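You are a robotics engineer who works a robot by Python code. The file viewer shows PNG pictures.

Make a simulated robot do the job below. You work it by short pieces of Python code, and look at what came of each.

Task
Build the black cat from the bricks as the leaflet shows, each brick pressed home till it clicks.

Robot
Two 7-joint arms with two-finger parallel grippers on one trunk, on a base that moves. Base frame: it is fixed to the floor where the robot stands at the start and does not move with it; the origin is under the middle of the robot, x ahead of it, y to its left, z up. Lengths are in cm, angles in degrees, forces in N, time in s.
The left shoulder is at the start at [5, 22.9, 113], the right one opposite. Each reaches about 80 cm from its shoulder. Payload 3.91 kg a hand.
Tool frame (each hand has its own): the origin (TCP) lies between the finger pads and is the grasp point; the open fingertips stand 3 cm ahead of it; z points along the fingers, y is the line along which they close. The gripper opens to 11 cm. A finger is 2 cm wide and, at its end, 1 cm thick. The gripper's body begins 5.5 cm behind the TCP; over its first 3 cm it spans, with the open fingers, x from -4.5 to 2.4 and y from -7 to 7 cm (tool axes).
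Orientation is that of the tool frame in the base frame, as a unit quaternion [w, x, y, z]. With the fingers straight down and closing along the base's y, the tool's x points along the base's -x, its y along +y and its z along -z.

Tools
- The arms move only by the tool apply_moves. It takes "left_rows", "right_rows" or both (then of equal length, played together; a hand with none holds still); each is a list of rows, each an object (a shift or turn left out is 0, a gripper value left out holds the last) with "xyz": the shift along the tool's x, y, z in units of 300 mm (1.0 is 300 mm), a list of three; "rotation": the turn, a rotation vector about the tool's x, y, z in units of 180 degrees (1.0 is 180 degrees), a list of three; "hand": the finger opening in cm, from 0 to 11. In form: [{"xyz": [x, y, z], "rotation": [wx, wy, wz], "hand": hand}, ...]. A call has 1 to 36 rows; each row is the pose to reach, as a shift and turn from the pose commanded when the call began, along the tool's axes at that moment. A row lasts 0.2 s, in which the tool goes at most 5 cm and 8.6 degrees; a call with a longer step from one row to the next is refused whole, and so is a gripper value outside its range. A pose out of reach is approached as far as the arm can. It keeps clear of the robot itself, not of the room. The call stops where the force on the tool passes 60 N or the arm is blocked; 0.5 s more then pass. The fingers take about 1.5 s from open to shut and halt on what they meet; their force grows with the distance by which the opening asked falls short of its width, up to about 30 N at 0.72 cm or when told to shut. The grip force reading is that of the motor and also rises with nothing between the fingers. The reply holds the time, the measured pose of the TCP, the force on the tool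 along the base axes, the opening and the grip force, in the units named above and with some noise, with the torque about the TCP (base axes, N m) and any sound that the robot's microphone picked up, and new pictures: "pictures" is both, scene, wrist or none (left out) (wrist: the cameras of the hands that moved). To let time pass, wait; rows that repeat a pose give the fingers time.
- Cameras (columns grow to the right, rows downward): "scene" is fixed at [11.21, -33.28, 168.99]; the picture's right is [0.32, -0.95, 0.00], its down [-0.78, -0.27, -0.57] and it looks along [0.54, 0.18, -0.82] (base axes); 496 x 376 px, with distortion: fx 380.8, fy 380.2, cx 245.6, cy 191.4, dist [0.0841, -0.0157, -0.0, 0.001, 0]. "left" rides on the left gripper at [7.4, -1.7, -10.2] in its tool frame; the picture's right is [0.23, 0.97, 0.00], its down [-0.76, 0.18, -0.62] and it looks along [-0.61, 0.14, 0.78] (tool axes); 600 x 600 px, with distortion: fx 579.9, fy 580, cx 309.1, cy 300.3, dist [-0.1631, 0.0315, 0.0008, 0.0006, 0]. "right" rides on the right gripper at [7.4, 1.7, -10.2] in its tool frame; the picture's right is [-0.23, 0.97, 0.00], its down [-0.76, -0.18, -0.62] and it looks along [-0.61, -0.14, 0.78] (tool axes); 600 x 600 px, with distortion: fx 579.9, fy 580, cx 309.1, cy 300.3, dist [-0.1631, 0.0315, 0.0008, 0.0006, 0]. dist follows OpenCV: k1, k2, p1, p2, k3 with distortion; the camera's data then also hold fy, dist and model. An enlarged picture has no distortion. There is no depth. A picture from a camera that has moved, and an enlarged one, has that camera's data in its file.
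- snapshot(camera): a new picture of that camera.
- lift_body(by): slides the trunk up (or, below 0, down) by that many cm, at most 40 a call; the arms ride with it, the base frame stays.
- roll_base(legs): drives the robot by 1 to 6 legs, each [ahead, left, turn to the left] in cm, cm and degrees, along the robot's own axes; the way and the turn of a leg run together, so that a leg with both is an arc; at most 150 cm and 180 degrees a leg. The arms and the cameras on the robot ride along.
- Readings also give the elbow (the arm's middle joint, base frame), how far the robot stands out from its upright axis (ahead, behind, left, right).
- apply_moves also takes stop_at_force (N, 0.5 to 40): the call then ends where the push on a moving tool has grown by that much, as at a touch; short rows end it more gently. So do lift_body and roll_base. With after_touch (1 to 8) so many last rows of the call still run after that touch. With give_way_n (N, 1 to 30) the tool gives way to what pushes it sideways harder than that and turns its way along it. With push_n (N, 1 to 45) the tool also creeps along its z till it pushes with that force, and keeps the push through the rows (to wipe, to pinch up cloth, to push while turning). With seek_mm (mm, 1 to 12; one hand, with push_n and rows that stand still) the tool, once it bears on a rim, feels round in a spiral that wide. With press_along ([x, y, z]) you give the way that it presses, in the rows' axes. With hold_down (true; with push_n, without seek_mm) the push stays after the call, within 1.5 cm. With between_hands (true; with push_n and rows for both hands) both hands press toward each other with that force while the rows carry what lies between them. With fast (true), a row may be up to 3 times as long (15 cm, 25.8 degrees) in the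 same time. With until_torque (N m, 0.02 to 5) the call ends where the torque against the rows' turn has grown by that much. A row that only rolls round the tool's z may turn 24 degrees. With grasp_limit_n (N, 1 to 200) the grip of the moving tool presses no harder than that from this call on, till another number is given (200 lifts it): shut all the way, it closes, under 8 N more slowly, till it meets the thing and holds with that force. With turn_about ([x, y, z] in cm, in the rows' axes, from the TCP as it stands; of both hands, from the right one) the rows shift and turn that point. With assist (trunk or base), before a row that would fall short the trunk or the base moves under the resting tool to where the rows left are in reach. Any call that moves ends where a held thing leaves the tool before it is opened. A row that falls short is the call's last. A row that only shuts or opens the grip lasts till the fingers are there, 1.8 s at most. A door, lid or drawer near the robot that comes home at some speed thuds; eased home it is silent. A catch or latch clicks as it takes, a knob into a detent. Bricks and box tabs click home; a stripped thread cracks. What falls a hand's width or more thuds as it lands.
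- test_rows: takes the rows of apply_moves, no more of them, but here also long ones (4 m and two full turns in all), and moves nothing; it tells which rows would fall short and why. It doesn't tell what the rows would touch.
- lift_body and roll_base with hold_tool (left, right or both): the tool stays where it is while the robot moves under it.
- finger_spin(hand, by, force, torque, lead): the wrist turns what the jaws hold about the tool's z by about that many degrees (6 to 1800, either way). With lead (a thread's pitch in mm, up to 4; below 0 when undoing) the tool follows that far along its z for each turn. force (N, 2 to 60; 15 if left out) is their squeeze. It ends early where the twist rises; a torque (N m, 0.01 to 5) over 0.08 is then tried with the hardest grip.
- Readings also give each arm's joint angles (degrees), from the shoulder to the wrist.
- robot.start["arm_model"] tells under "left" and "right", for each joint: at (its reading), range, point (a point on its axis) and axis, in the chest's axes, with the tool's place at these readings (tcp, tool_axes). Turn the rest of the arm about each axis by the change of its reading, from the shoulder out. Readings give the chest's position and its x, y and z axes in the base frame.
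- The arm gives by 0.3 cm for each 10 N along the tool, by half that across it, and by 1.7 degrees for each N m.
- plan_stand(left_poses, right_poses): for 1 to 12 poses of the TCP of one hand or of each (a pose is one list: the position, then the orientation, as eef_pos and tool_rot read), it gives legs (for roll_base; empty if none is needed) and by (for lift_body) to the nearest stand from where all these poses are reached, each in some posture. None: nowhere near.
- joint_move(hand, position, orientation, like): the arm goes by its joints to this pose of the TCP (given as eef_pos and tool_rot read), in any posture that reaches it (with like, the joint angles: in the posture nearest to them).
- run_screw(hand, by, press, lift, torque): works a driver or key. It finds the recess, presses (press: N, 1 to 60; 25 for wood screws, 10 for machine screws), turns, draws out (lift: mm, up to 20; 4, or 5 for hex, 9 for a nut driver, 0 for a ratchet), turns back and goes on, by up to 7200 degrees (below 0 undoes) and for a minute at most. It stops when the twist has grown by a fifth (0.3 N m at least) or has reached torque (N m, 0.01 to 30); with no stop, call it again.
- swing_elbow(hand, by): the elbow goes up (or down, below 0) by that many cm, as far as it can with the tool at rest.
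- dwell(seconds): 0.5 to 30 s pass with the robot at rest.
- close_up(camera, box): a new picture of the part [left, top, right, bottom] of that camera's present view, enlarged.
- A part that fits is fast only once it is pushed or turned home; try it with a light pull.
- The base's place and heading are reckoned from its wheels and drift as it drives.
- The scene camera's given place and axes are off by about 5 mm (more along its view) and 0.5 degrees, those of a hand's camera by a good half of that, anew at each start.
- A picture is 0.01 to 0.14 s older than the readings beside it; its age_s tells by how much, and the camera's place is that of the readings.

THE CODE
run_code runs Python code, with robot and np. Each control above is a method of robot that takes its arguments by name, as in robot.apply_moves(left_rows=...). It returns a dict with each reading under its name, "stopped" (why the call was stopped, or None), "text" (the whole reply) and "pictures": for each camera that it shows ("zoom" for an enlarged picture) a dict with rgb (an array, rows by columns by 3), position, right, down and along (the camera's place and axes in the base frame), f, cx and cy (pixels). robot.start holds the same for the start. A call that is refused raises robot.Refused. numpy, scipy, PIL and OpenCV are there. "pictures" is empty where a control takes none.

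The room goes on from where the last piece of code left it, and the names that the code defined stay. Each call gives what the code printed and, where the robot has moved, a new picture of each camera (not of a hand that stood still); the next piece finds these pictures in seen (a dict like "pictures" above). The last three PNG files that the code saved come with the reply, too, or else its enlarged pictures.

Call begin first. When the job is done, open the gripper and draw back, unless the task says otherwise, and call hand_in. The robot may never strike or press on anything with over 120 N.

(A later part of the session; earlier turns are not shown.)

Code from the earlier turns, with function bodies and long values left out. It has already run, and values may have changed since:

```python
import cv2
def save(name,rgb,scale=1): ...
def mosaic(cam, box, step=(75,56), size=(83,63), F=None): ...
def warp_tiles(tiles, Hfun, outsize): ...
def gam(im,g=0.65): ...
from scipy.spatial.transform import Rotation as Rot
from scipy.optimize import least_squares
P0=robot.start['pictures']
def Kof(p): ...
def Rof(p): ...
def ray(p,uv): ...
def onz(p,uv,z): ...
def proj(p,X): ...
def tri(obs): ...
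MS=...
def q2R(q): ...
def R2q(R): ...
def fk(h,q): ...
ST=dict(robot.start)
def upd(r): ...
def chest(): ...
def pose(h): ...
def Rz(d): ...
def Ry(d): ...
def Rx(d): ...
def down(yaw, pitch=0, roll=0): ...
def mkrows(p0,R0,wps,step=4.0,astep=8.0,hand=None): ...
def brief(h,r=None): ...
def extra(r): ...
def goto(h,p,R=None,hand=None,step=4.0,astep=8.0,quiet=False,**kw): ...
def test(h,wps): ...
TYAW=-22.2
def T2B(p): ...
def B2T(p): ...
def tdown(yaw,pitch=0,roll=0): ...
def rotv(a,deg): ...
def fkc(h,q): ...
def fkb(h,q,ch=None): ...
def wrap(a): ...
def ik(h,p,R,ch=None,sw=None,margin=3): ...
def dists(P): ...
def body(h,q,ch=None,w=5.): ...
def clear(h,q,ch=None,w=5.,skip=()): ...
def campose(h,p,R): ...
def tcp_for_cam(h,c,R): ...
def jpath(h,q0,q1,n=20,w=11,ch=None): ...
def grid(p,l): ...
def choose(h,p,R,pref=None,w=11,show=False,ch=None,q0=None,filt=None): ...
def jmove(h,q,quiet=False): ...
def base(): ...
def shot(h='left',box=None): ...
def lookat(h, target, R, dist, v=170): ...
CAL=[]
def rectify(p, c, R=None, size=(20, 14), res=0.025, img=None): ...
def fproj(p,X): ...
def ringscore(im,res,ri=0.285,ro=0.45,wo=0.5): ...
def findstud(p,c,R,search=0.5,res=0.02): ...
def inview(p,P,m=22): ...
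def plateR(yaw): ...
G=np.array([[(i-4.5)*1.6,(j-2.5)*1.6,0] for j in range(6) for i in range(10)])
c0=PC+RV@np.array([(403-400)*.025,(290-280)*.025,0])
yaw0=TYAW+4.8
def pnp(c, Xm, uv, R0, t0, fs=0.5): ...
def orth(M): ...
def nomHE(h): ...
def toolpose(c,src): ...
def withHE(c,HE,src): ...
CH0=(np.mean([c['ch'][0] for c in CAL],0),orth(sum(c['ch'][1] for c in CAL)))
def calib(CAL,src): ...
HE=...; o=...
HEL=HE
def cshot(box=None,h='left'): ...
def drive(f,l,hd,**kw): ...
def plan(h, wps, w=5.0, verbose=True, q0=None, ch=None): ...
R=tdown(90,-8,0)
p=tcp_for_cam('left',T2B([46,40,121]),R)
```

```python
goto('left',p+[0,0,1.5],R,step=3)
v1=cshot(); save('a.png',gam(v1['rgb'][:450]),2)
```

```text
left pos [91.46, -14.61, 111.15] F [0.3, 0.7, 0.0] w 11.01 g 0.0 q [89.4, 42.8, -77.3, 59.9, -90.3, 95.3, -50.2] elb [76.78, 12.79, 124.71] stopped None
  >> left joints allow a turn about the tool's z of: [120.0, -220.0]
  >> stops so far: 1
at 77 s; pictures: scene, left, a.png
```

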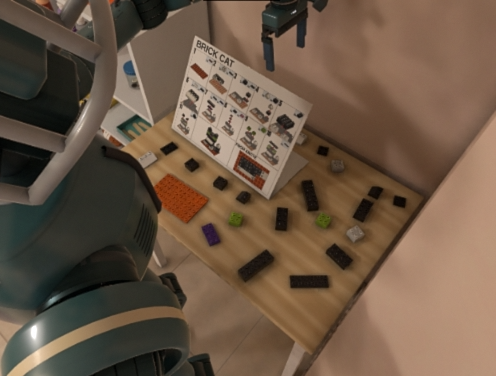

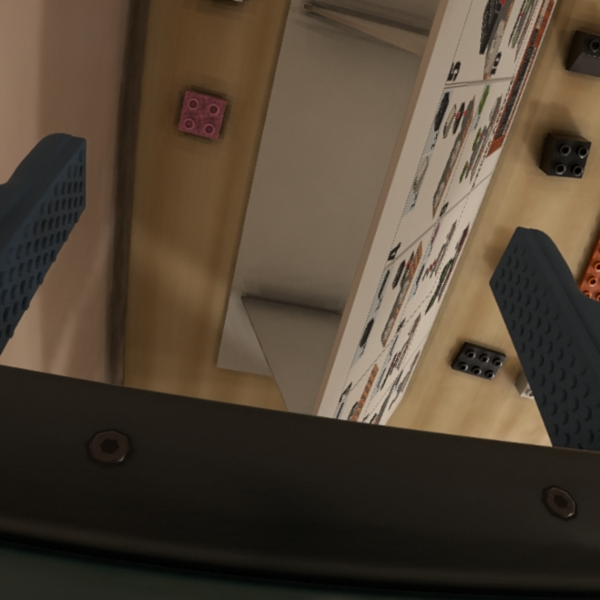

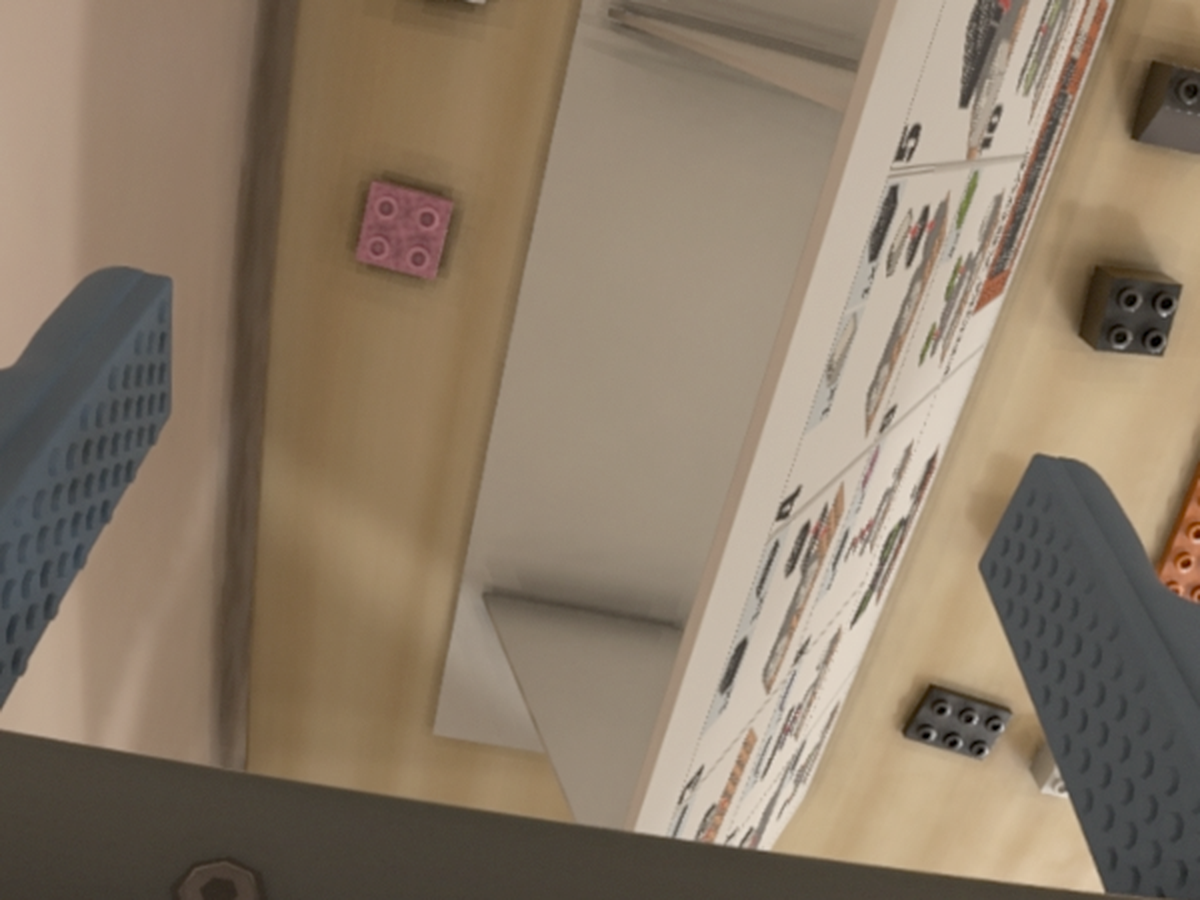

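```python
ZT=76.0
def TZ(p,uv,z): return B2T(onz(p,uv,z)).round(2)
print('pink',TZ(v1,[202,114],ZT+.64),'foot',TZ(v1,[[290,0],[218,367]],ZT+.3),'gusset',TZ(v1,[[306,6],[243,297]],ZT+.3),'table back',TZ(v1,[[149,0],[124,380]],ZT))
print('leaf top',TZ(v1,[[437,0],[318,415],[447,0],[333,417]],102.3),'leaf bottom',TZ(v1,[[557,0],[388,422]],ZT))
R=tdown(90,-8,0); p=tcp_for_cam('left',T2B([40,16,116]),R); print(B2T(p))
plan('left',[(T2B([38,30,112]),R),(p,R)],w=11); test('left',[(T2B([38,30,112]),R),(p,R)])
```

```text
pink [[50.19 51.38 76.64]] foot [[45.28 41.81 76.3 ]
 [45.34 75.57 76.3 ]] gusset [[44.05 41.97 76.3 ]
 [44.24 67.18 76.3 ]] table back [[55.42 43.84 76.  ]
 [54.5  79.4  76.  ]]
leaf top [[ 41.22  39.72 102.3 ]
 [ 40.98  57.21 102.3 ]
 [ 40.91  39.63 102.3 ]
 [ 40.28  57.2  102.3 ]] leaf bottom [[25.59 36.66 76.  ]
 [26.44 79.68 76.  ]]
[ 38.3    21.908 104.869]
plan ok (8.3, 'leaf', 'finger') sw 80 [ 85.  11. -80.  47. -95.  87. -33.]
every row is in reach
at 77 s; pictures: scene
```

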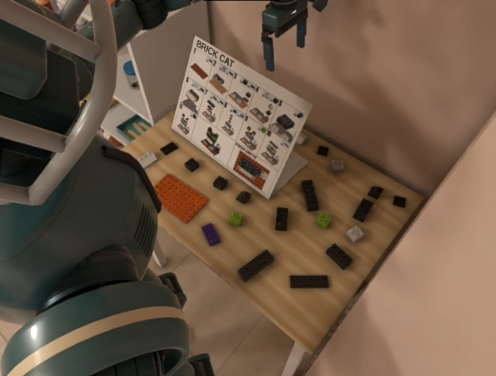

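```python
goto('left',T2B([38,30,112]),R,step=3); v2=cshot()
goto('left',p,R,step=3); v3=cshot()
R=tdown(40,0,0); goto('left',T2B([34,18,100]),R,step=3); v4=cshot()
save('a.png',gam(np.hstack([v['rgb'][:450] for v in (v2,v3,v4)])),1.1)
```

```text
left pos [79.51, -26.95, 112.17] F [-0.2, 0.1, 0.0] w 11.01 g 0.2 q [90.5, 26.9, -77.7, 64.7, -91.2, 94.6, -29.6] elb [74.4, 4.42, 125.22] stopped None
  >> left joints allow a turn about the tool's z of: [140.0, -200.0]
  >> stops so far: 1
left pos [76.69, -34.56, 104.73] F [0.3, -0.5, -1.1] w 11.01 g 0.1 q [85.4, 11.2, -80.7, 46.7, -94.8, 86.3, -32.7] elb [70.28, -2.74, 122.34] stopped None
  >> left joints allow a turn about the tool's z of: [140.0, -200.0]
  >> stops so far: 1
left pos [71.31, -36.29, 100.1] F [-1.0, -0.7, -0.1] w 11.01 g 0.0 q [83.0, 2.4, -86.6, 43.3, -97.1, 86.7, -76.8] elb [66.86, -6.49, 120.95] stopped None
  >> left joints allow a turn about the tool's z of: [90.0, -250.0]
  >> stops so far: 1
at 82 s; pictures: scene, left, a.png
```

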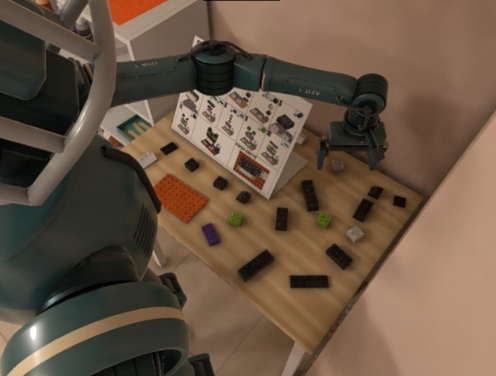

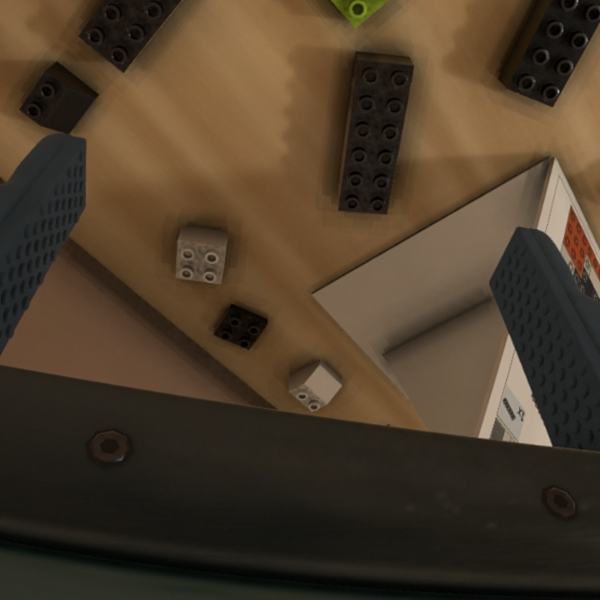

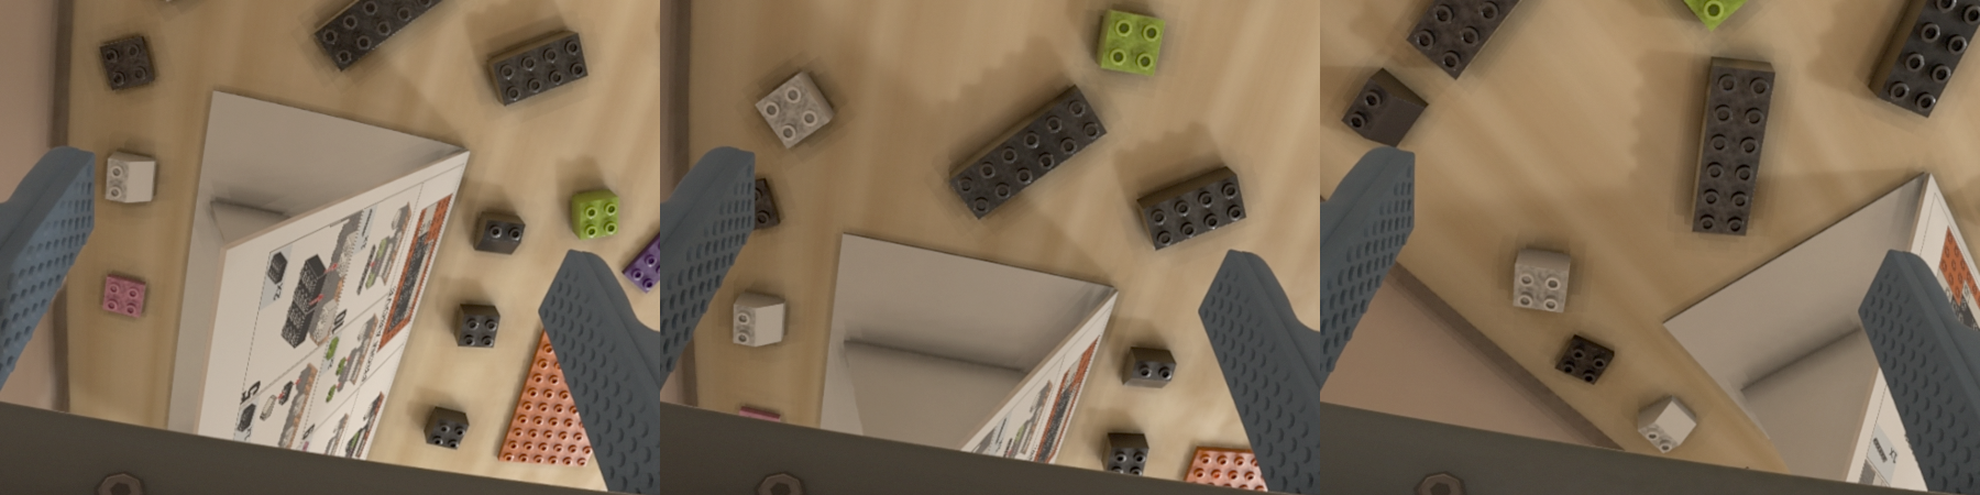

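```python
s=1.1
print('top right corner',B2T(tri([(v2,[226/s,247/s]),(withHE(shot(),HEL,'avg'),[0,0])][:1]+[(p_,uv) for p_,uv in [(dict(MS,f=850.4,cx=254.8,cy=355.8),[404,163])]])),TZ(v2,[226/s,247/s],102.3))
print('foot corner',TZ(v2,[213/s,91/s],ZT+.3),TZ(v3,[183/s,234/s],ZT+.3),TZ(v4,[313,292],ZT+.3),'front corner',TZ(v2,[469/s,150/s],ZT+.3),TZ(v4,[553,157],ZT+.3))
print('wslope2',TZ(v2,[[118/s,170/s],[117/s,191/s]],ZT+2.37),'p22a',TZ(v2,[126/s,63/s],ZT+.8),'pink',TZ(v2,[124/s,296/s],ZT+.8),'w22a',TZ(v3,[132/s,113/s],ZT+2.37))
print('table back',TZ(v2,[[72/s,0],[68/s,405/s]],ZT),TZ(v3,[[30/s,0],[30/s,150/s]],ZT),TZ(v4,[[70,238],[275,405]],ZT))
def pstand(h,P):
    L=[[float(x) for x in p]+R2q(R) for p,R in P]
    r=robot.plan_stand(**{h+'_poses':L}); 
    if r is None or r.get('legs') is None: print(r if r is None else r['text']); return
    b=base().copy()
    for a,l,t in r['legs']:
        d=Rz(b[2]+t/2)@np.array([a,l,0]); b=b+[d[0],d[1],t]
    print(r['text'],'->',b)
for f in (45,50,55,60):
    pstand('left',[(T2B([f,22,80]),tdown(0))])
```

```text
top right corner [ 40.807  32.258 104.227] [[ 40.9   33.61 102.3 ]]
foot corner [[45.09 33.62 76.3 ]] [[45.05 33.54 76.3 ]] [[44.85 33.36 76.3 ]] front corner [[25.83 33.81 76.3 ]] [[25.9  33.85 76.3 ]]
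wslope2 [[50.85 40.06 78.37]
 [50.81 41.67 78.37]] p22a [[51.34 32.72 76.8 ]] pink [[50.06 51.26 76.8 ]] w22a [[48.61 25.64 78.37]]
table back [[55.78 29.2  76.  ]
 [55.   64.51 76.  ]] [[55.92 20.59 76.  ]
 [55.56 29.76 76.  ]] [[55.85 19.19 76.  ]
 [55.22 41.63 76.  ]]
legs: [[0.0, 0.0, -60.0]]
by: -10.0 -> [-22.77   37.615 -82.4  ]
legs: [[7.5, -7.5, 0.0], [0.0, 0.0, -60.0]]
by: -20.0 -> [-18.694  27.823 -82.4  ]
legs: [[7.5, -7.5, 0.0], [0.0, 0.0, -60.0]]
by: -20.0 -> [-18.694  27.823 -82.4  ]
legs: [[82.5, -52.5, 0.0]]
by: -20.0 -> [ 33.498 -42.362 -22.4  ]
at 82 s; pictures: scene
```

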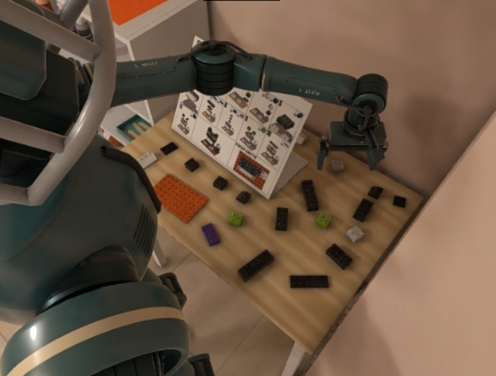

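```python
def handview(name,xplane=None,yplane=None):
    p,R=pose('left'); sc=P0['scene']; uv=fproj(sc,p+R@[0,0,-10])[0]
    z=robot.close_up(camera='scene',box=[int(uv[0]-110),int(uv[1]-85),int(uv[0]+110),int(uv[1]+85)])['pictures']['zoom']
    if xplane is not None: im,xs,ys=rectify(z,p+R@[xplane,0,-10],R[:,[1,2,0]],size=(26,32),res=0.04)
    else: im,xs,ys=rectify(z,p+R@[0,yplane,-10],R[:,[0,2,1]],size=(26,32),res=0.04)
    im=gam(im,0.5).copy()
    for k in range(-12,13,2):
        i=int(np.abs(xs-k).argmin()); cv2.line(im,(i,0),(i,im.shape[0]),(255,255,0) if k==0 else (120,120,120),1); cv2.putText(im,str(k),(i,12),0,0.4,(255,0,0))
    for k in range(-24,6,2):
        j=int(np.abs(ys-10-k).argmin()); cv2.line(im,(0,j),(im.shape[1],j),(255,255,0) if k==0 else (120,120,120),1); cv2.putText(im,str(k),(0,j),0,0.4,(255,0,0))
    print('view dir in tool',R.T@(p+R@[0,0,-10]-z['position']))
    return im
R=tdown(25,-40,0); p=T2B([22,22,98]); plan('left',[(p,R)]); goto('left',p,R,hand=4.5)
i1=handview('a',xplane=0)
save('a.png',i1)
```

```text
plan ok (10.2, 'leaf', 'fore') sw 65 [ 64.  18. -67.  67. -78.  92. -88.]
left pos [61.82, -28.13, 98.05] F [0.7, -0.3, -0.4] w 4.54 g 0.0 q [67.0, 19.8, -72.4, 67.1, -73.6, 88.6, -88.7] elb [71.43, 2.45, 113.31] stopped None
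  >> left joints allow a turn about the tool's z of: [80.0, -270.0]
  >> stops so far: 1
view dir in tool [-84.44    2.403  12.012]
at 83 s; pictures: scene, left, a.png
```

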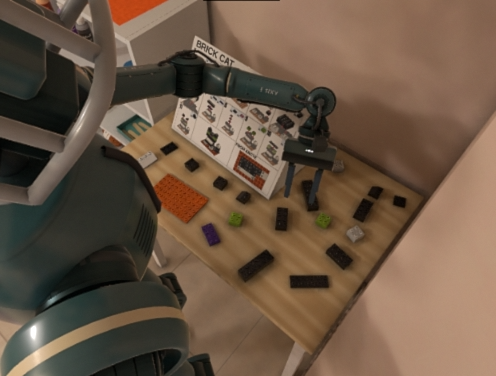

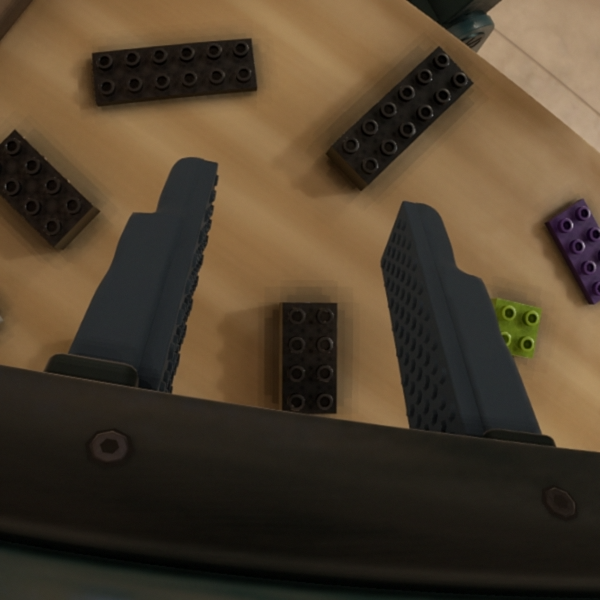

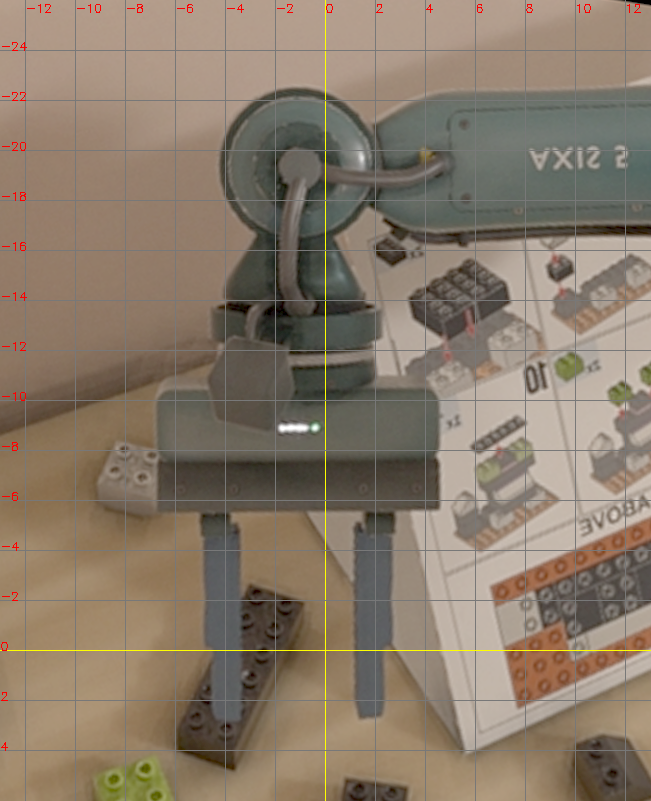

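```python
R=tdown(25,-40,0)@Rz(-90); p=T2B([22,22,98]); plan('left',[(p,R)]); goto('left',p,R)
i1=handview('a',yplane=0)
z=robot.close_up(camera='scene',box=[100,20,360,215])['pictures']['zoom']
save('a.png',i1); save('b.png',gam(z['rgb']),2)
print(fproj(z,fkb('left',ST['left_joint angles'])[3]),fproj(z,fkb('left',ST['left_joint angles'])[4]),z['f'],np.linalg.norm(fkb('left',ST['left_joint angles'])[3]-z['position']))
```

```text
plan ok (8.4, 'leaf', 'body') sw 70 [ 67.  19. -72.  67. -74.  89.   1.]
left pos [61.58, -28.37, 97.89] F [0.2, 0.6, -0.1] w 4.54 g 0.0 q [71.5, 19.9, -80.8, 65.8, -66.6, 85.0, -0.7] elb [71.61, 1.99, 115.37] stopped None
  >> left joints allow a turn about the tool's z of: [170.0, -180.0]
  >> stops so far: 1
view dir in tool [ -2.044 -84.545  11.55 ]
[[154.783  94.221]] [[412.71 161.61]] 733.5 88.37883588605263
at 86 s; pictures: scene, left, a.png, b.png
```

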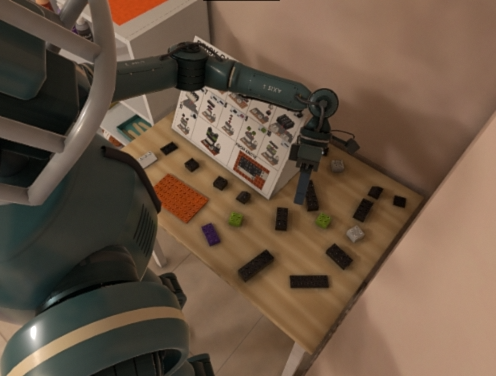

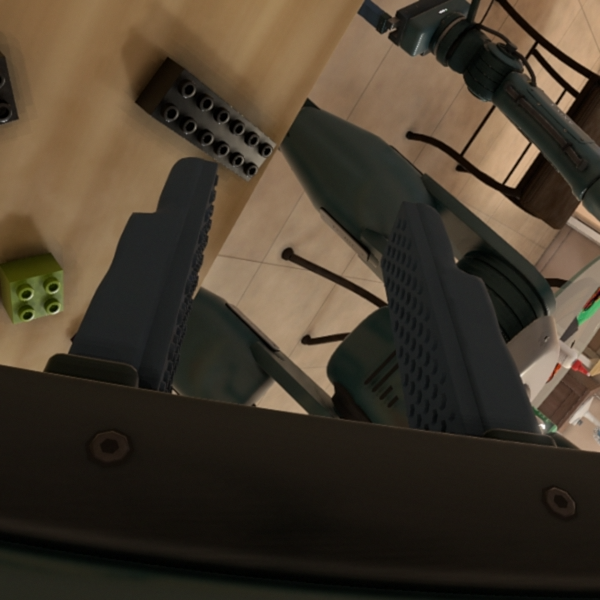

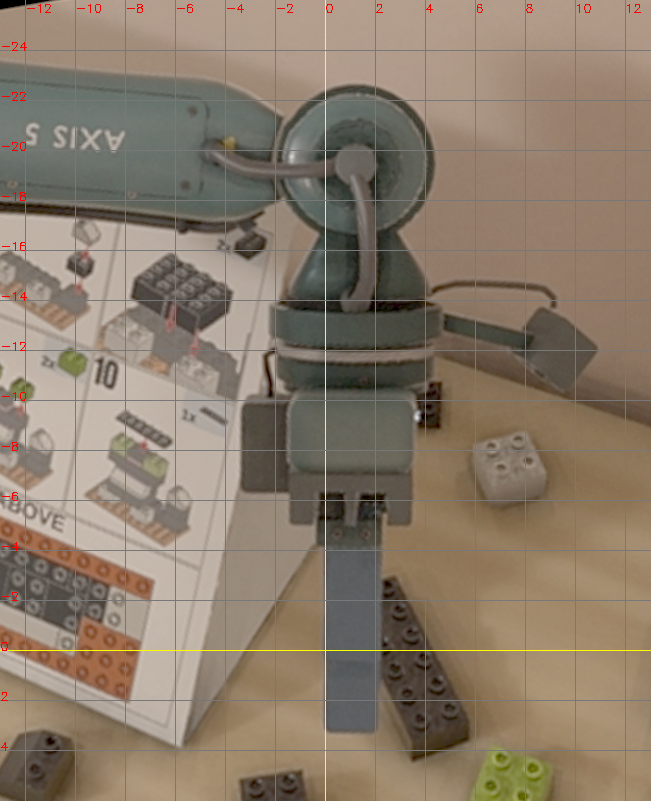

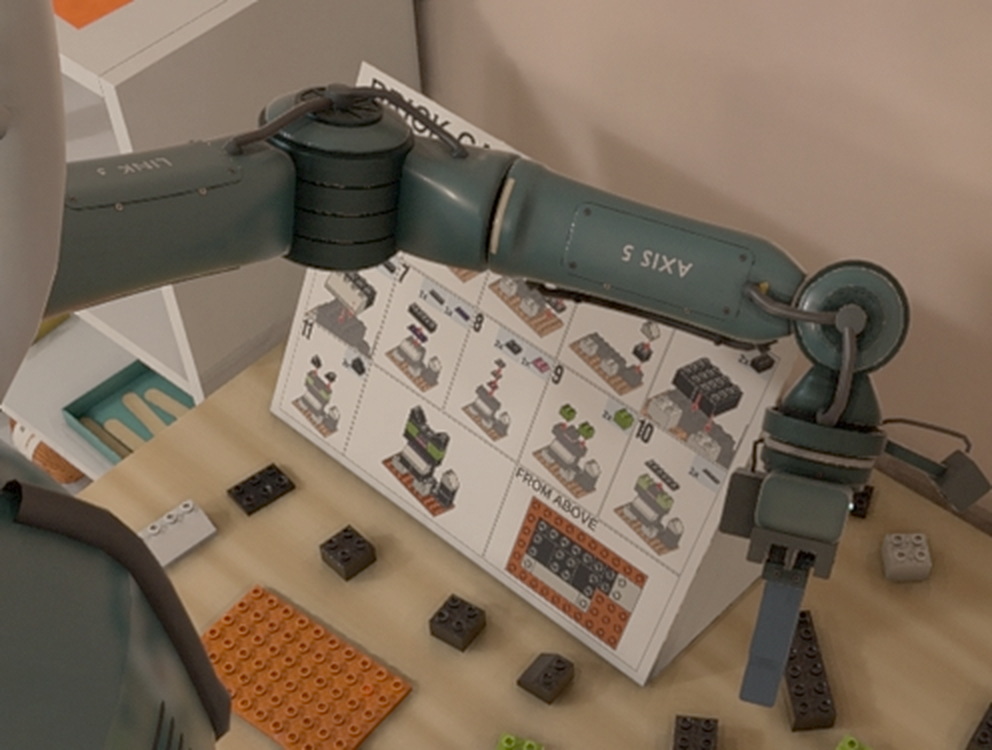

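```python
def body(h,q,ch=None,w=5.):
    p,R,S,E,W=fkb(h,q,ch); s=1 if h=='left' else -1
    L=[];rad=[];nm=[]
    pts=[S+(E-S)*t for t in np.linspace(0.2,1,8)]+[E+(W-E)*t for t in np.linspace(0.06,1,17)]
    rad=[6.0]*8+list(np.linspace(4.6,3.8,17)); nm=['upper']*8+['fore']*17
    def add(P,r,n): L.append(P);rad.append(r);nm.append(n)
    for z in(-16.5,-14,-12): add([0,0,z],3.5,'wrist')
    for y in(-5.2,-2.6,0,2.6,5.2):
        for x in(-2,0,2):
            for z in(-6,-8.1,-10.2): add([x,y,z],0.6,'body')
    for y in(-3,0,3):
        for z in(-6.8,-9.7): add([-4,y,z],0.6,'body')
    add([8.3,-1.7*s,-12],2.3,'cam'); add([5,-1*s,-13.5],1.5,'cam')
    for y in(-1,1):
        for z in(-4,-2,0,2): add([0,y*(w/2+.75),z],1.25,'finger')
    pts=np.vstack([pts,p+np.array(L)@R.T])
    return B2T(pts),np.array(rad),nm
BOX={'table':([-0.5,-1,73],[56,80,76.0]),'rwall':([-0.5,-90,0],[70,-1.5,250]),'bwall':([57,-90,0],[90,200,250]),'shelf':([25,81,0],[59,170,106]),'frame':([54,55,106],[60,85,170])}
LEAF=dict(a=np.array([26.2,33.5,76.2]),u=np.array([0,1.,0]),lu=42.2,v=np.array([15,0,26.2])/np.hypot(15,26.2),lv=np.hypot(15,26.2))
goto('left',T2B([18,28,98]),tdown(10),hand=11)
drive(-31,36,-22.4)
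SV=[]
for tgt,yaw in (([12,20],10),([18,38],0),([17,60],0)):
    R=tdown(yaw,-12); p=lookat('left',T2B(tgt+[77]),R,36); plan('left',[(p,R)],w=11); goto('left',p,R,quiet=True); SV.append(cshot())
save('a.png',gam(np.hstack([v['rgb'][:450] for v in SV])),1.1)
```

```text
left pos [60.26, -21.11, 98.12] F [-0.3, 0.3, -0.7] w 11.01 g 0.1 q [79.8, 27.9, -91.5, 104.9, -100.6, 86.5, -70.4] elb [74.1, 5.09, 119.88] stopped None
  >> left joints allow a turn about the tool's z of: [100.0, -250.0]
  >> stops so far: 1
base [-31.12   36.054 -22.4  ] None
  >> stops so far: 1
plan ok (11.7, 'rwall', 'finger') sw 80 [ 78.  13. -84.  83. -90.  89. -78.]
  >> left joints allow a turn about the tool's z of: [90.0, -250.0]
  >> stops so far: 1
plan ok (16.6, 'rwall', 'finger') sw 85 [  78.   45.  -84.  102.  -87.   91. -101.]
  >> left joints allow a turn about the tool's z of: [70.0, -270.0]
  >> stops so far: 1
plan ok (17.8, 'shelf', 'upper') sw 95 [  83.   83.  -93.  115.  -85.   88. -126.]
  >> left joints allow a turn about the tool's z of: [40.0, -290.0]
  >> stops so far: 1
at 95 s; pictures: scene, right, left, a.png
```

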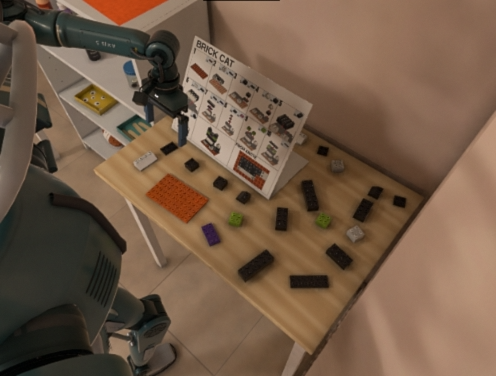

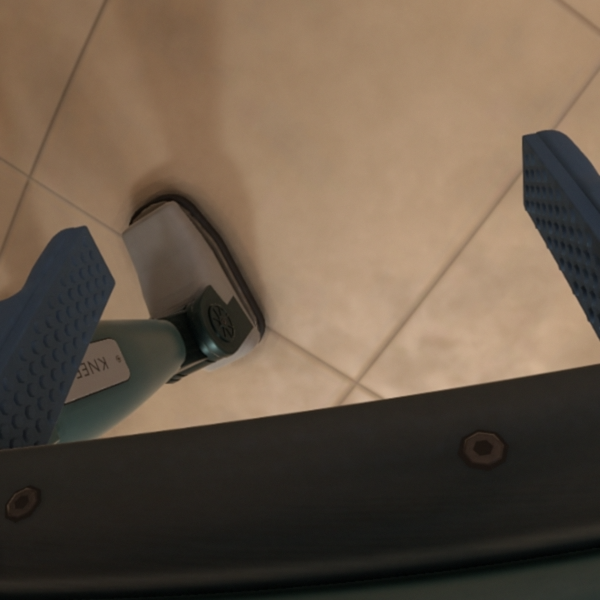

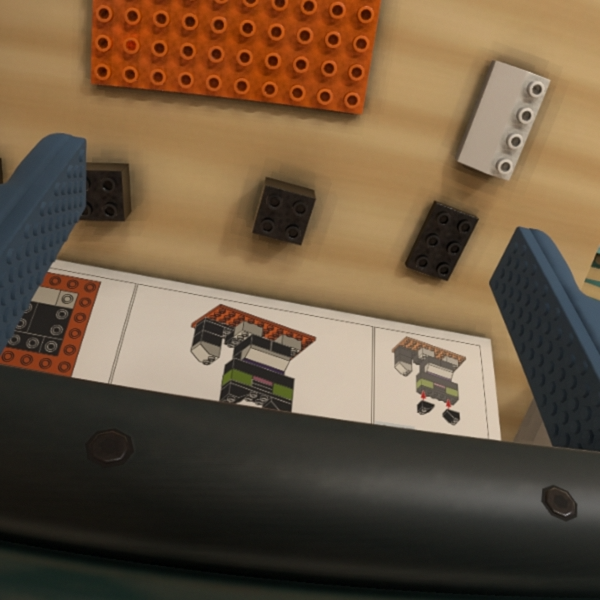

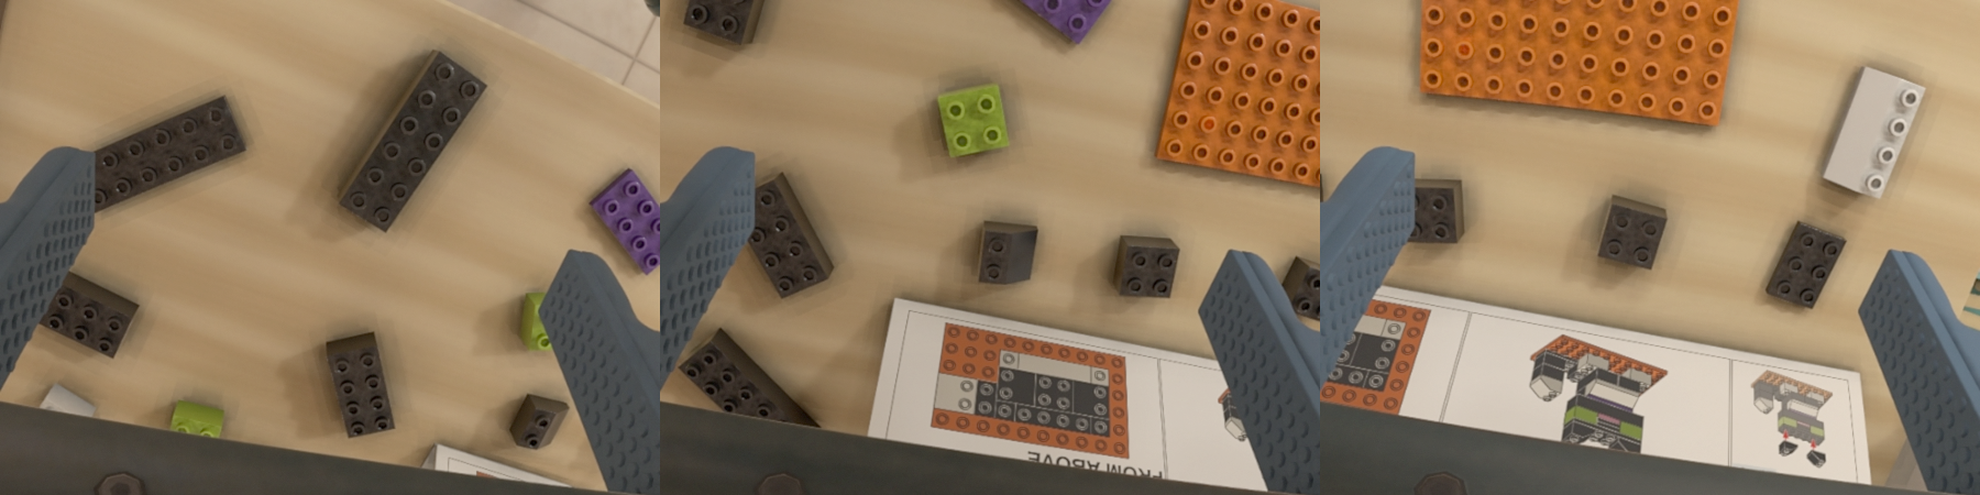

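```python
def extra(r):
    known=('t:','left_','right_','trunk travel','robot x','stands out','chest ','left joints allow','stops so far')
    for l in r['text'].split('\n'):
        if not l.startswith(known): print('  >>',l)
def tool(h='left'):
    p1,R1=fkb(h,ST[h+'_joint angles'])[:2]; p2,R2=pose(h); return (p1+p2)/2,orth(R1+R2)
def rel(d,n=1,h='left',hand=None,rot=None,hold=0,quiet=False,**kw):
    # shift by d (base axes), turn by rot (base axes rotvec, deg), in n rows
    p0,R0=tool(h); d=np.array(d,float); rv=np.zeros(3) if rot is None else R0.T@np.array(rot,float)/180
    rows=[{'xyz':(R0.T@d/30*k/n).tolist(),'rotation':(rv*k/n).tolist()} for k in range(1,n+1)]
    rows+=[dict(rows[-1]) for _ in range(hold)]
    if hand is not None:
        for r_ in rows: r_['hand']=float(hand)
    r=upd(robot.apply_moves(**{h+'_rows':rows},**kw))
    if not quiet: print('z %.2f'%tool(h)[0][2],'F',r[h+'_force'],'M',r[h+'_moment'],'w',r[h+'_gripper_width'],'g',r[h+'_grasp_force'],r['stopped'])
    extra(r); return r
R=tdown(20); goto('left',T2B([5,68,84]),R,hand=0); rel([0,0,0],hand=0)
tipshot=cshot([200,100,420,320])
rel([0,0,-3.8],2)
print(tool()[0],ST['left_eef_pos'])
rel([0,0,-2],20,stop_at_force=3)
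print(tool()[0],ST['left_eef_pos'],toolpose(shot(),'avg')[0])
r=upd(robot.dwell(seconds=0.5)); print(r['left_mean force'])
rel([0,0,5],2)
```

```text
left pos [63.35, 20.84, 83.84] F [-0.2, 0.1, 0.3] w 0.0 g 21.2 q [49.0, 96.2, -101.5, 120.0, -118.8, 44.0, -101.4] elb [58.13, 40.51, 125.12] stopped None
z 83.90 F [-0.4, -0.6, -1.0] M [0.0, 0.04, -0.03] w 0.0 g 21.2 None
z 80.05 F [-0.1, -0.3, 0.4] M [-0.01, 0.0, -0.03] w 0.0 g 20.9 None
[63.325 20.757 80.053] [63.29, 20.76, 80.07]
z 79.00 F [-0.1, 0.0, -0.9] M [0.0, -0.01, 0.0] w 0.0 g 21.4 stopped in row 13 (left hand): the force on the tool changed by as much as was asked; the commanded pose now lies on the row's line, as far along as the tool got
  >> stopped in row 13 (left hand): the force on the tool changed by as much as was asked; the commanded pose now lies on the row's line, as far along as the tool got
[63.34  20.777 79.   ] [63.34, 20.76, 79.0] [63.327 20.767 79.045]
[-0.2, -0.25, 0.22]
z 84.09 F [-0.8, 0.7, -0.1] M [-0.03, 0.0, -0.01] w 0.0 g 20.7 None
at 103 s; pictures: scene, left, 155_zoom.png
```

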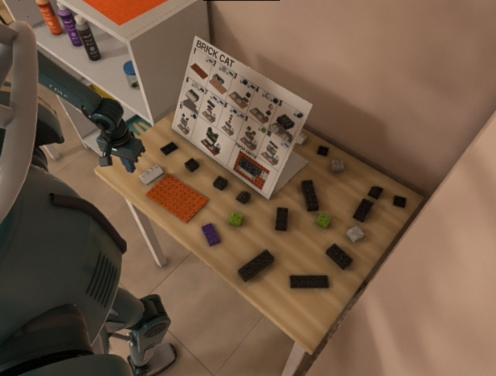

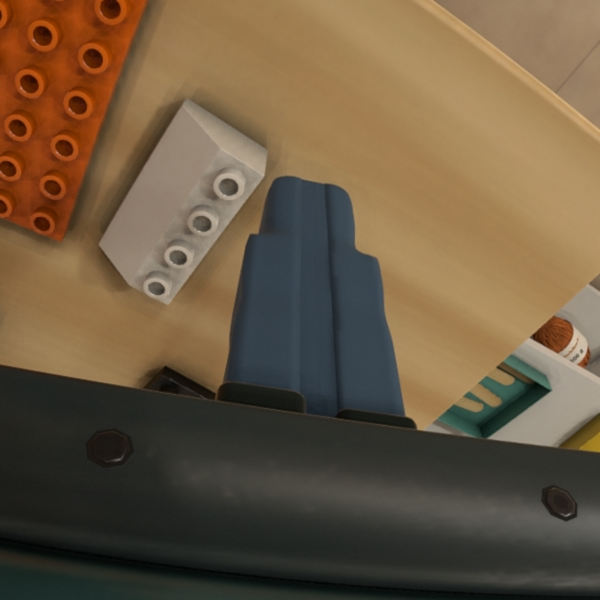

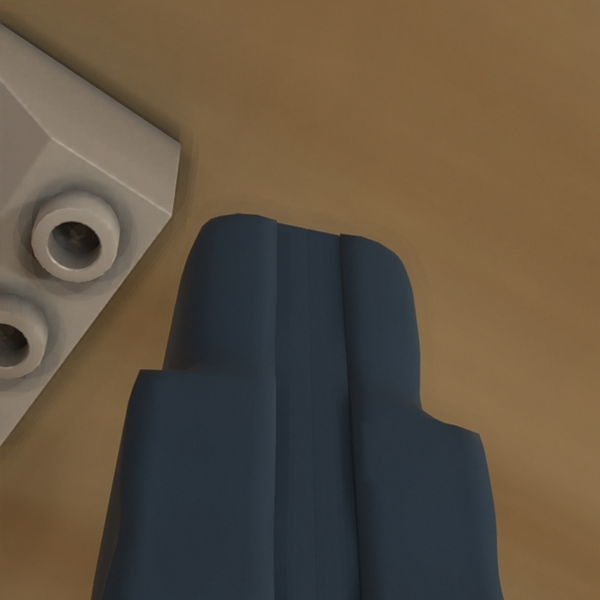

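```python
HB,HP,HS=1.92,0.64,0.45
def studs(nx,ny): return np.array([[(i-(nx-1)/2)*1.6,(j-(ny-1)/2)*1.6] for j in range(ny) for i in range(nx)])
def mk(nx,ny,h,slope=False):
    s=studs(nx,ny)
    if slope: s=s[s[:,1]>0]   # studs at local +y, slope falls towards -y
    return dict(nx=nx,ny=ny,h=h,slope=slope,S=np.c_[s,np.full(len(s),h+HS)],sym=360 if slope else (90 if nx==ny else 180))
TY=dict(b26=mk(6,2,HB),b24=mk(4,2,HB),b22=mk(2,2,HB),p26=mk(6,2,HP),p24=mk(4,2,HP),p23=mk(3,2,HP),p22=mk(2,2,HP),s24=mk(4,2,HB,True),s22=mk(2,2,HB,True),base=mk(10,6,HP))
def coarse(cam,S,c,R0,rad=2.0,yaws=None,res=0.04):
    ext=np.abs(S[:,:2]).max()*1.5+rad+1.2
    im,xs,ys=rectify(cam,np.array(c)+R0[:,2]*S[0,2],R0,size=(2*ext,)*2,res=res)
    sc=ringscore(im,res); sc=cv2.dilate(sc,np.ones((3,3)))
    n=int(rad/res); m=len(xs)//2; best=(-9,)
    for y in yaws:
        s=S@Rz(y).T; acc=np.zeros((2*n+1,)*2,np.float32)
        for a,b,_ in s:
            i=m+int(round(a/res)); j=m+int(round(b/res)); acc+=sc[j-n:j+n+1,i-n:i+n+1]
        j,i=np.unravel_index(acc.argmax(),acc.shape)
        if acc[j,i]/len(s)>best[0]: best=(acc[j,i]/len(s),(i-n)*res,(j-n)*res,y)
    return np.array(c)+R0@[best[1],best[2],0],R0@Rz(best[3]),best[0]
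def detect(cam,S,c,R,search=0.2,thr=0.3):
    Pw=c+S@R.T; ok=inview(cam,Pw,8); I=[];U=[];sc=[]
    for k in np.where(ok)[0]:
        P,uv,s=findstud(cam,Pw[k],R,search)
        if s>thr: I.append(k);U.append(uv);sc.append(s)
    return np.array(I,int),np.array(U).reshape(-1,2),np.array(sc)
def fitflat(obs,S,c,R,freez=False):
    # x,y,yaw (and z) about R's own axes; obs=[(cam,I,U)]
    def po(x): return c+R@[x[0],x[1],x[3] if freez else 0],R@Rz(x[2]*10)
    def f(x):
        cc,RR=po(x); return np.concatenate([((fproj(cam,cc+S[I]@RR.T)-U)*580/cam['f']).ravel() for cam,I,U in obs if len(I)])
    s=least_squares(f,np.zeros(4 if freez else 3),loss='cauchy',f_scale=0.6); e=np.linalg.norm(f(s.x).reshape(-1,2),axis=1)
    return po(s.x)+(e,)
def yawof(R): return float(np.degrees(np.arctan2(R[1,0],R[0,0])))
def draw(cam,ty,c,R,im=None,col=(0,255,255),sc=1):
    if im is None: im=cv2.resize(gam(cam['rgb'],0.55),None,fx=sc,fy=sc,interpolation=cv2.INTER_CUBIC)
    def pl(P,closed=True): cv2.polylines(im,[((fproj(cam,c+np.array(P)@R.T)+.5)*sc*16-8).astype(np.int32)],closed,col,1,cv2.LINE_AA,4)
    a,b=ty['nx']*.8-.01,ty['ny']*.8-.01; t=np.linspace(0,2*np.pi,24)
    for s in ty['S']: pl(s+np.c_[.45*np.cos(t),.45*np.sin(t),0*t])
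    pl([[-a,0 if ty['slope'] else -b,ty['h']],[a,0 if ty['slope'] else -b,ty['h']],[a,b,ty['h']],[-a,b,ty['h']]])
    for x in(-a,a):
        for y in(-b,b): pl([[x,y,0],[x,y,0.25]],False)
    return im
def locate(cam,ty,c,yaw=None,dy=15,rad=2.0,freez=False,verbose=True):
    t=TY[ty]; c=np.array([c[0],c[1],c[2] if len(c)>2 else ZT])
    yaws=np.arange(0,t['sym'],1.5) if yaw is None else yaw+np.arange(-dy,dy+.1,1.)
    c,R,s=coarse(cam,t['S'],c,np.eye(3),rad,yaws)
    I,U,sc=detect(cam,t['S'],c,R); c,R,e=fitflat([(cam,I,U)],t['S'],c,R,freez)
    if verbose: print(ty,'T',B2T(c).round(2),'yawT %.1f'%wrap(yawof(R)-TYAW),'n',len(I),'/',len(t['S']),'score %.2f'%sc.mean(),'err %.2f max %.2f'%(np.sqrt((e**2).mean()),e.max()))
    return c,R
BR={}
def reg(name,ty,cam,uv,**kw):
    c=onz(cam,uv,ZT+TY[ty]['h']+.3)[0]; c[2]=ZT; print(name,end=' '); c,R=locate(cam,ty,c,**kw); BR[name]=dict(ty=ty,c=c,R=R); return c,R
ims=[gam(v['rgb'],.55).copy() for v in SV]
for name,ty,k,uv in [('b26b','b26',0,(415,140)),('p26','p26',0,(150,160)),('b24a','b24',0,(362,390)),('greenA','b22',1,(314,122)),('slopeA','s22',1,(345,256)),('b22b','b22',1,(488,270)),('b22a','b22',2,(312,235)),('p23','p23',2,(487,265)),('ws24','s24',2,(558,135))]:
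    c,R=reg(name,ty,SV[k],np.array(uv)/1.1,rad=0.8 if TY[ty]['slope'] else 1.5); draw(SV[k],TY[ty],c,R,ims[k])
locate(SV[0],'b26',BR['b26b']['c'],freez=True)
save('a.png',np.hstack([i[:450] for i in ims]),1.1)
```

```text
b26b b26 T [ 7.84 23.   76.  ] yawT 169.9 n 12 / 12 score 1.00 err 0.17 max 0.32
p26 p26 T [13.66 10.47 76.  ] yawT 132.6 n 11 / 12 score 0.89 err 0.22 max 0.49
b24a b24 T [22.92 26.67 76.  ] yawT 35.0 n 8 / 8 score 0.92 err 0.11 max 0.19
greenA b22 T [14.36 36.1  76.  ] yawT 23.6 n 4 / 4 score 1.04 err 0.10 max 0.14
slopeA s22 T [21.42 39.66 76.  ] yawT -174.7 n 2 / 2 score 0.82 err 0.01 max 0.01
b22b b22 T [20.47 47.88 76.  ] yawT 98.6 n 4 / 4 score 0.93 err 0.04 max 0.05
b22a b22 T [19.63 59.13 76.  ] yawT 85.9 n 4 / 4 score 0.82 err 0.12 max 0.17
p23 p23 T [19.78 69.77 76.  ] yawT 172.2 n 6 / 6 score 0.93 err 0.10 max 0.15
ws24 s24 T [11.27 70.78 76.  ] yawT -3.8 n 4 / 4 score 1.01 err 0.06 max 0.07
b26 T [ 7.85 23.02 75.93] yawT 169.9 n 12 / 12 score 0.99 err 0.13 max 0.20
at 103 s; pictures: a.png
```

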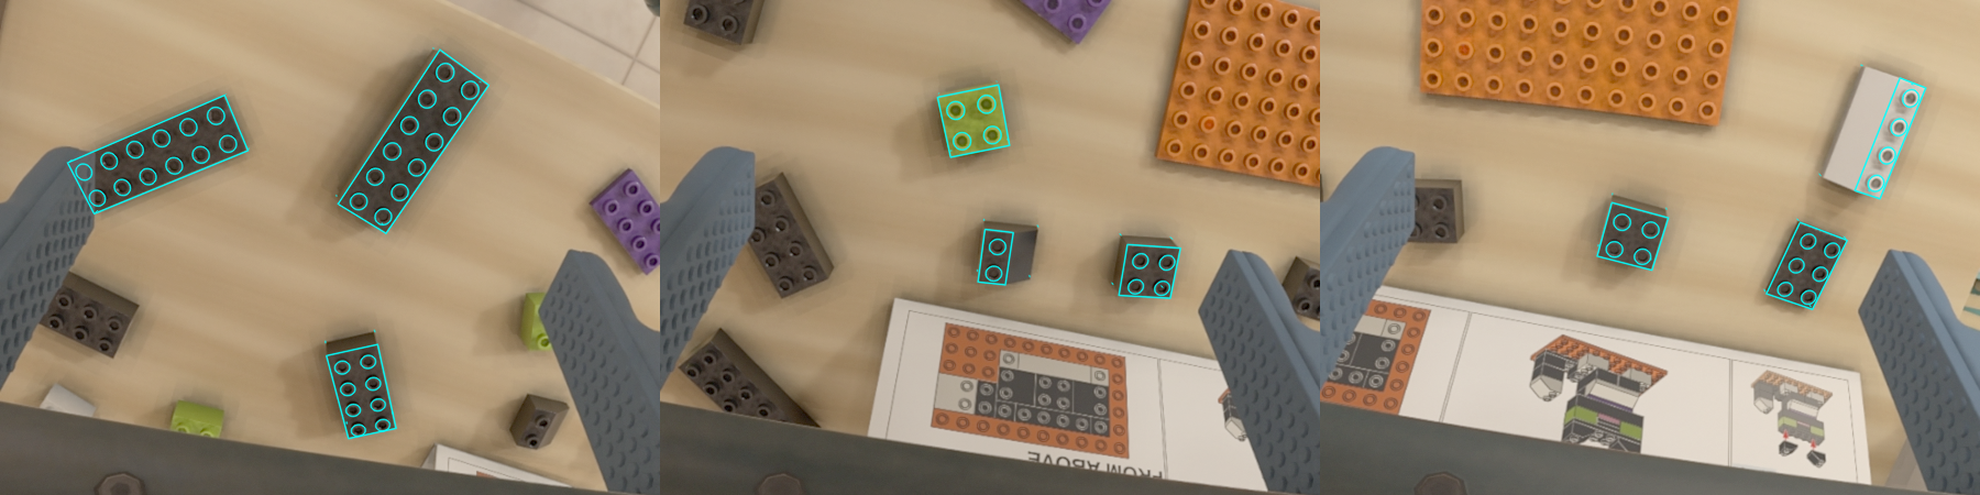

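```python
def raybox(o,P,c,R,lo,hi):
    # does the segment o->P cross the box?
    a=(o-c)@R; d=(P-c)@R-a; d=np.where(np.abs(d)<1e-9,1e-9,d)
    t1=(np.array(lo)-a)/d; t2=(np.array(hi)-a)/d
    tn=np.minimum(t1,t2).max(1); tf=np.maximum(t1,t2).min(1)
    return (tn<tf)&(tn<0.999)&(tf>0)
def handboxes(cam):
    p,R=cam['tool']; w=cam['w']/2; B=[(p,R,[-4.5,-7,-10],[2.5,7,-5.3])]
    for s in(-1,1):
        for th,z0,z1,xx in((1.15,0,3,1.05),(1.6,-5.5,0,1.15)):
            y=sorted([s*(w-.05),s*(w+th)]); B.append((p,R,[-xx,y[0],z0],[xx,y[1],z1]))
    return B
def visible(cam,P,R,boxes):
    ok=inview(cam,P,10*cam['f']/580); o=np.array(cam['position'])
    for d in ([.36,0,0],[-.36,0,0],[0,.36,0],[0,-.36,0]):
        Q=P+R@np.array(d)+R[:,2]*0.02
        for b in boxes: ok&=~raybox(o,Q,*b)
    return ok
def tybox(ty,c,R):
    t=TY[ty]; a,b=t['nx']*.8,t['ny']*.8
    if t['slope']: return [(c,R,[-a,0,0],[a,b,t['h']+.2]),(c,R,[-a,-b/2,0],[a,0,t['h']*.85]),(c,R,[-a,-b,0],[a,0,t['h']*.5])]
    return [(c,R,[-a,-b,0],[a,b,t['h']+.2])]
def boxaround(cam,P,m=28,minsize=150):
    uv=fproj(cam,P); lo=uv.min(0)-m; hi=uv.max(0)+m; s=min(600,max(minsize,(hi-lo).max())); c=np.clip((lo+hi)/2,s/2,600-s/2)
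    return [c[0]-s/2,c[1]-s/2,c[0]+s/2,c[1]+s/2]
def relocate(name,dy=12,rad=1.2,show=True):
    b=BR[name]; t=TY[b['ty']]; cam=cshot()
    vis=visible(cam,b['c']+t['S']@b['R'].T,b['R'],handboxes(cam)); S=t['S'][vis]
    assert len(S)>=2,'not in view'
    c,R,s=coarse(cam,S,b['c'],b['R'],rad,np.arange(-dy,dy+.1,1.))
    z=cshot(boxaround(cam,c+t['S']@R.T,45))
    S=t['S'][visible(z,c+t['S']@R.T,R,handboxes(z))]
    I,U,sc=detect(z,S,c,R); c,R,e=fitflat([(z,I,U)],S,c,R)
    print(name,'T',B2T(c).round(2),'yawT %.1f'%wrap(yawof(R)-TYAW),'moved',(c-b['c']).round(2),'n',len(I),'/',len(t['S']),'score %.2f'%sc.mean(),'err max %.2f'%e.max())
    b['c'],b['R']=c,R
    if show: save('loc.png',draw(z,t,c,R))
    return sc.mean()>0.55 and e.max()<1.2 and len(I)>=2
def grip_pose(name,k,tip,off=(0,0)):
    # k: tool yaw = brick yaw + 90*k  (k even: jaws close across local y); tip: fingertips above the brick's underside
    b=BR[name]; return b['c']+b['R']@[off[0],off[1],tip+3.0],down(yawof(b['R'])+90*k)
def gwidth(name,k): t=TY[BR[name]['ty']]; return 1.6*(t['ny'] if k%2==0 else t['nx'])
def hover(name,k,tip,up=4.5,gap=2.4,off=(0,0),zsafe=None):
    p,R=grip_pose(name,k,tip,off); p0,R0=tool(); w=min(11,gwidth(name,k)+gap)
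    pv=p+[0,0,up]+R@[1.0,0,0]
    zs=max(p0[2],pv[2],zsafe or 0)
    wps=[(np.r_[p0[:2],zs],R0),(np.r_[pv[:2],zs],R),(pv,R)]
    return path(wps,hand=w)
def path(wps,hand=None,minclear=2.0,step=4.0,astep=8.0,**kw):
    p0,R0=tool(); W=[]
    pa,Ra=p0,R0
    for p,R in wps:
        if np.linalg.norm(p-pa)<0.02 and np.abs(R-Ra).max()<1e-3: continue
        # big turns about the vertical: go the way that joint 7 allows
        W.append((p,R)); pa,Ra=p,R
    if not W: return
    pl=plan('left',W,w=hand or ST['left_gripper_width'],verbose=False)
    assert pl is not None and pl[0][0]>=minclear,pl
    rows=mkrows(p0,R0,W,step,astep,hand)
    if len(rows)>36:
        assert len(W)>1
        path(W[:len(W)//2],hand,minclear,step,astep,**kw); return path(W[len(W)//2:],hand,minclear,step,astep,**kw)
    t=robot.test_rows(left_rows=rows)['text']
    assert 'every row is in reach' in t,t
    r=upd(robot.apply_moves(left_rows=rows,**kw)); extra(r)
    assert not r['stopped'],r['stopped']
    return r
hover('b26b',2,0.7)
print(relocate('b26b')); brief('left')
```

```text
jump at [ 5.121 63.911 84.2  ] [  30.   97.  -84.  121. -119.   42. -100.] [ -21.   93.  -31.  123. -123.   47.  -94.]
b26b T [ 7.79 23.04 76.  ] yawT 170.0 moved [-0.03  0.05  0.  ] n 12 / 12 score 1.01 err max 0.39
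True
left pos [47.92, -21.5, 84.28] F [0.6, 0.4, -1.3] w 5.63 g 0.1 q [60.5, 18.1, -92.4, 90.4, -118.2, 79.8, -91.9] elb [61.48, 4.6, 109.43] stopped None
at 106 s; pictures: scene, left, loc.png
```

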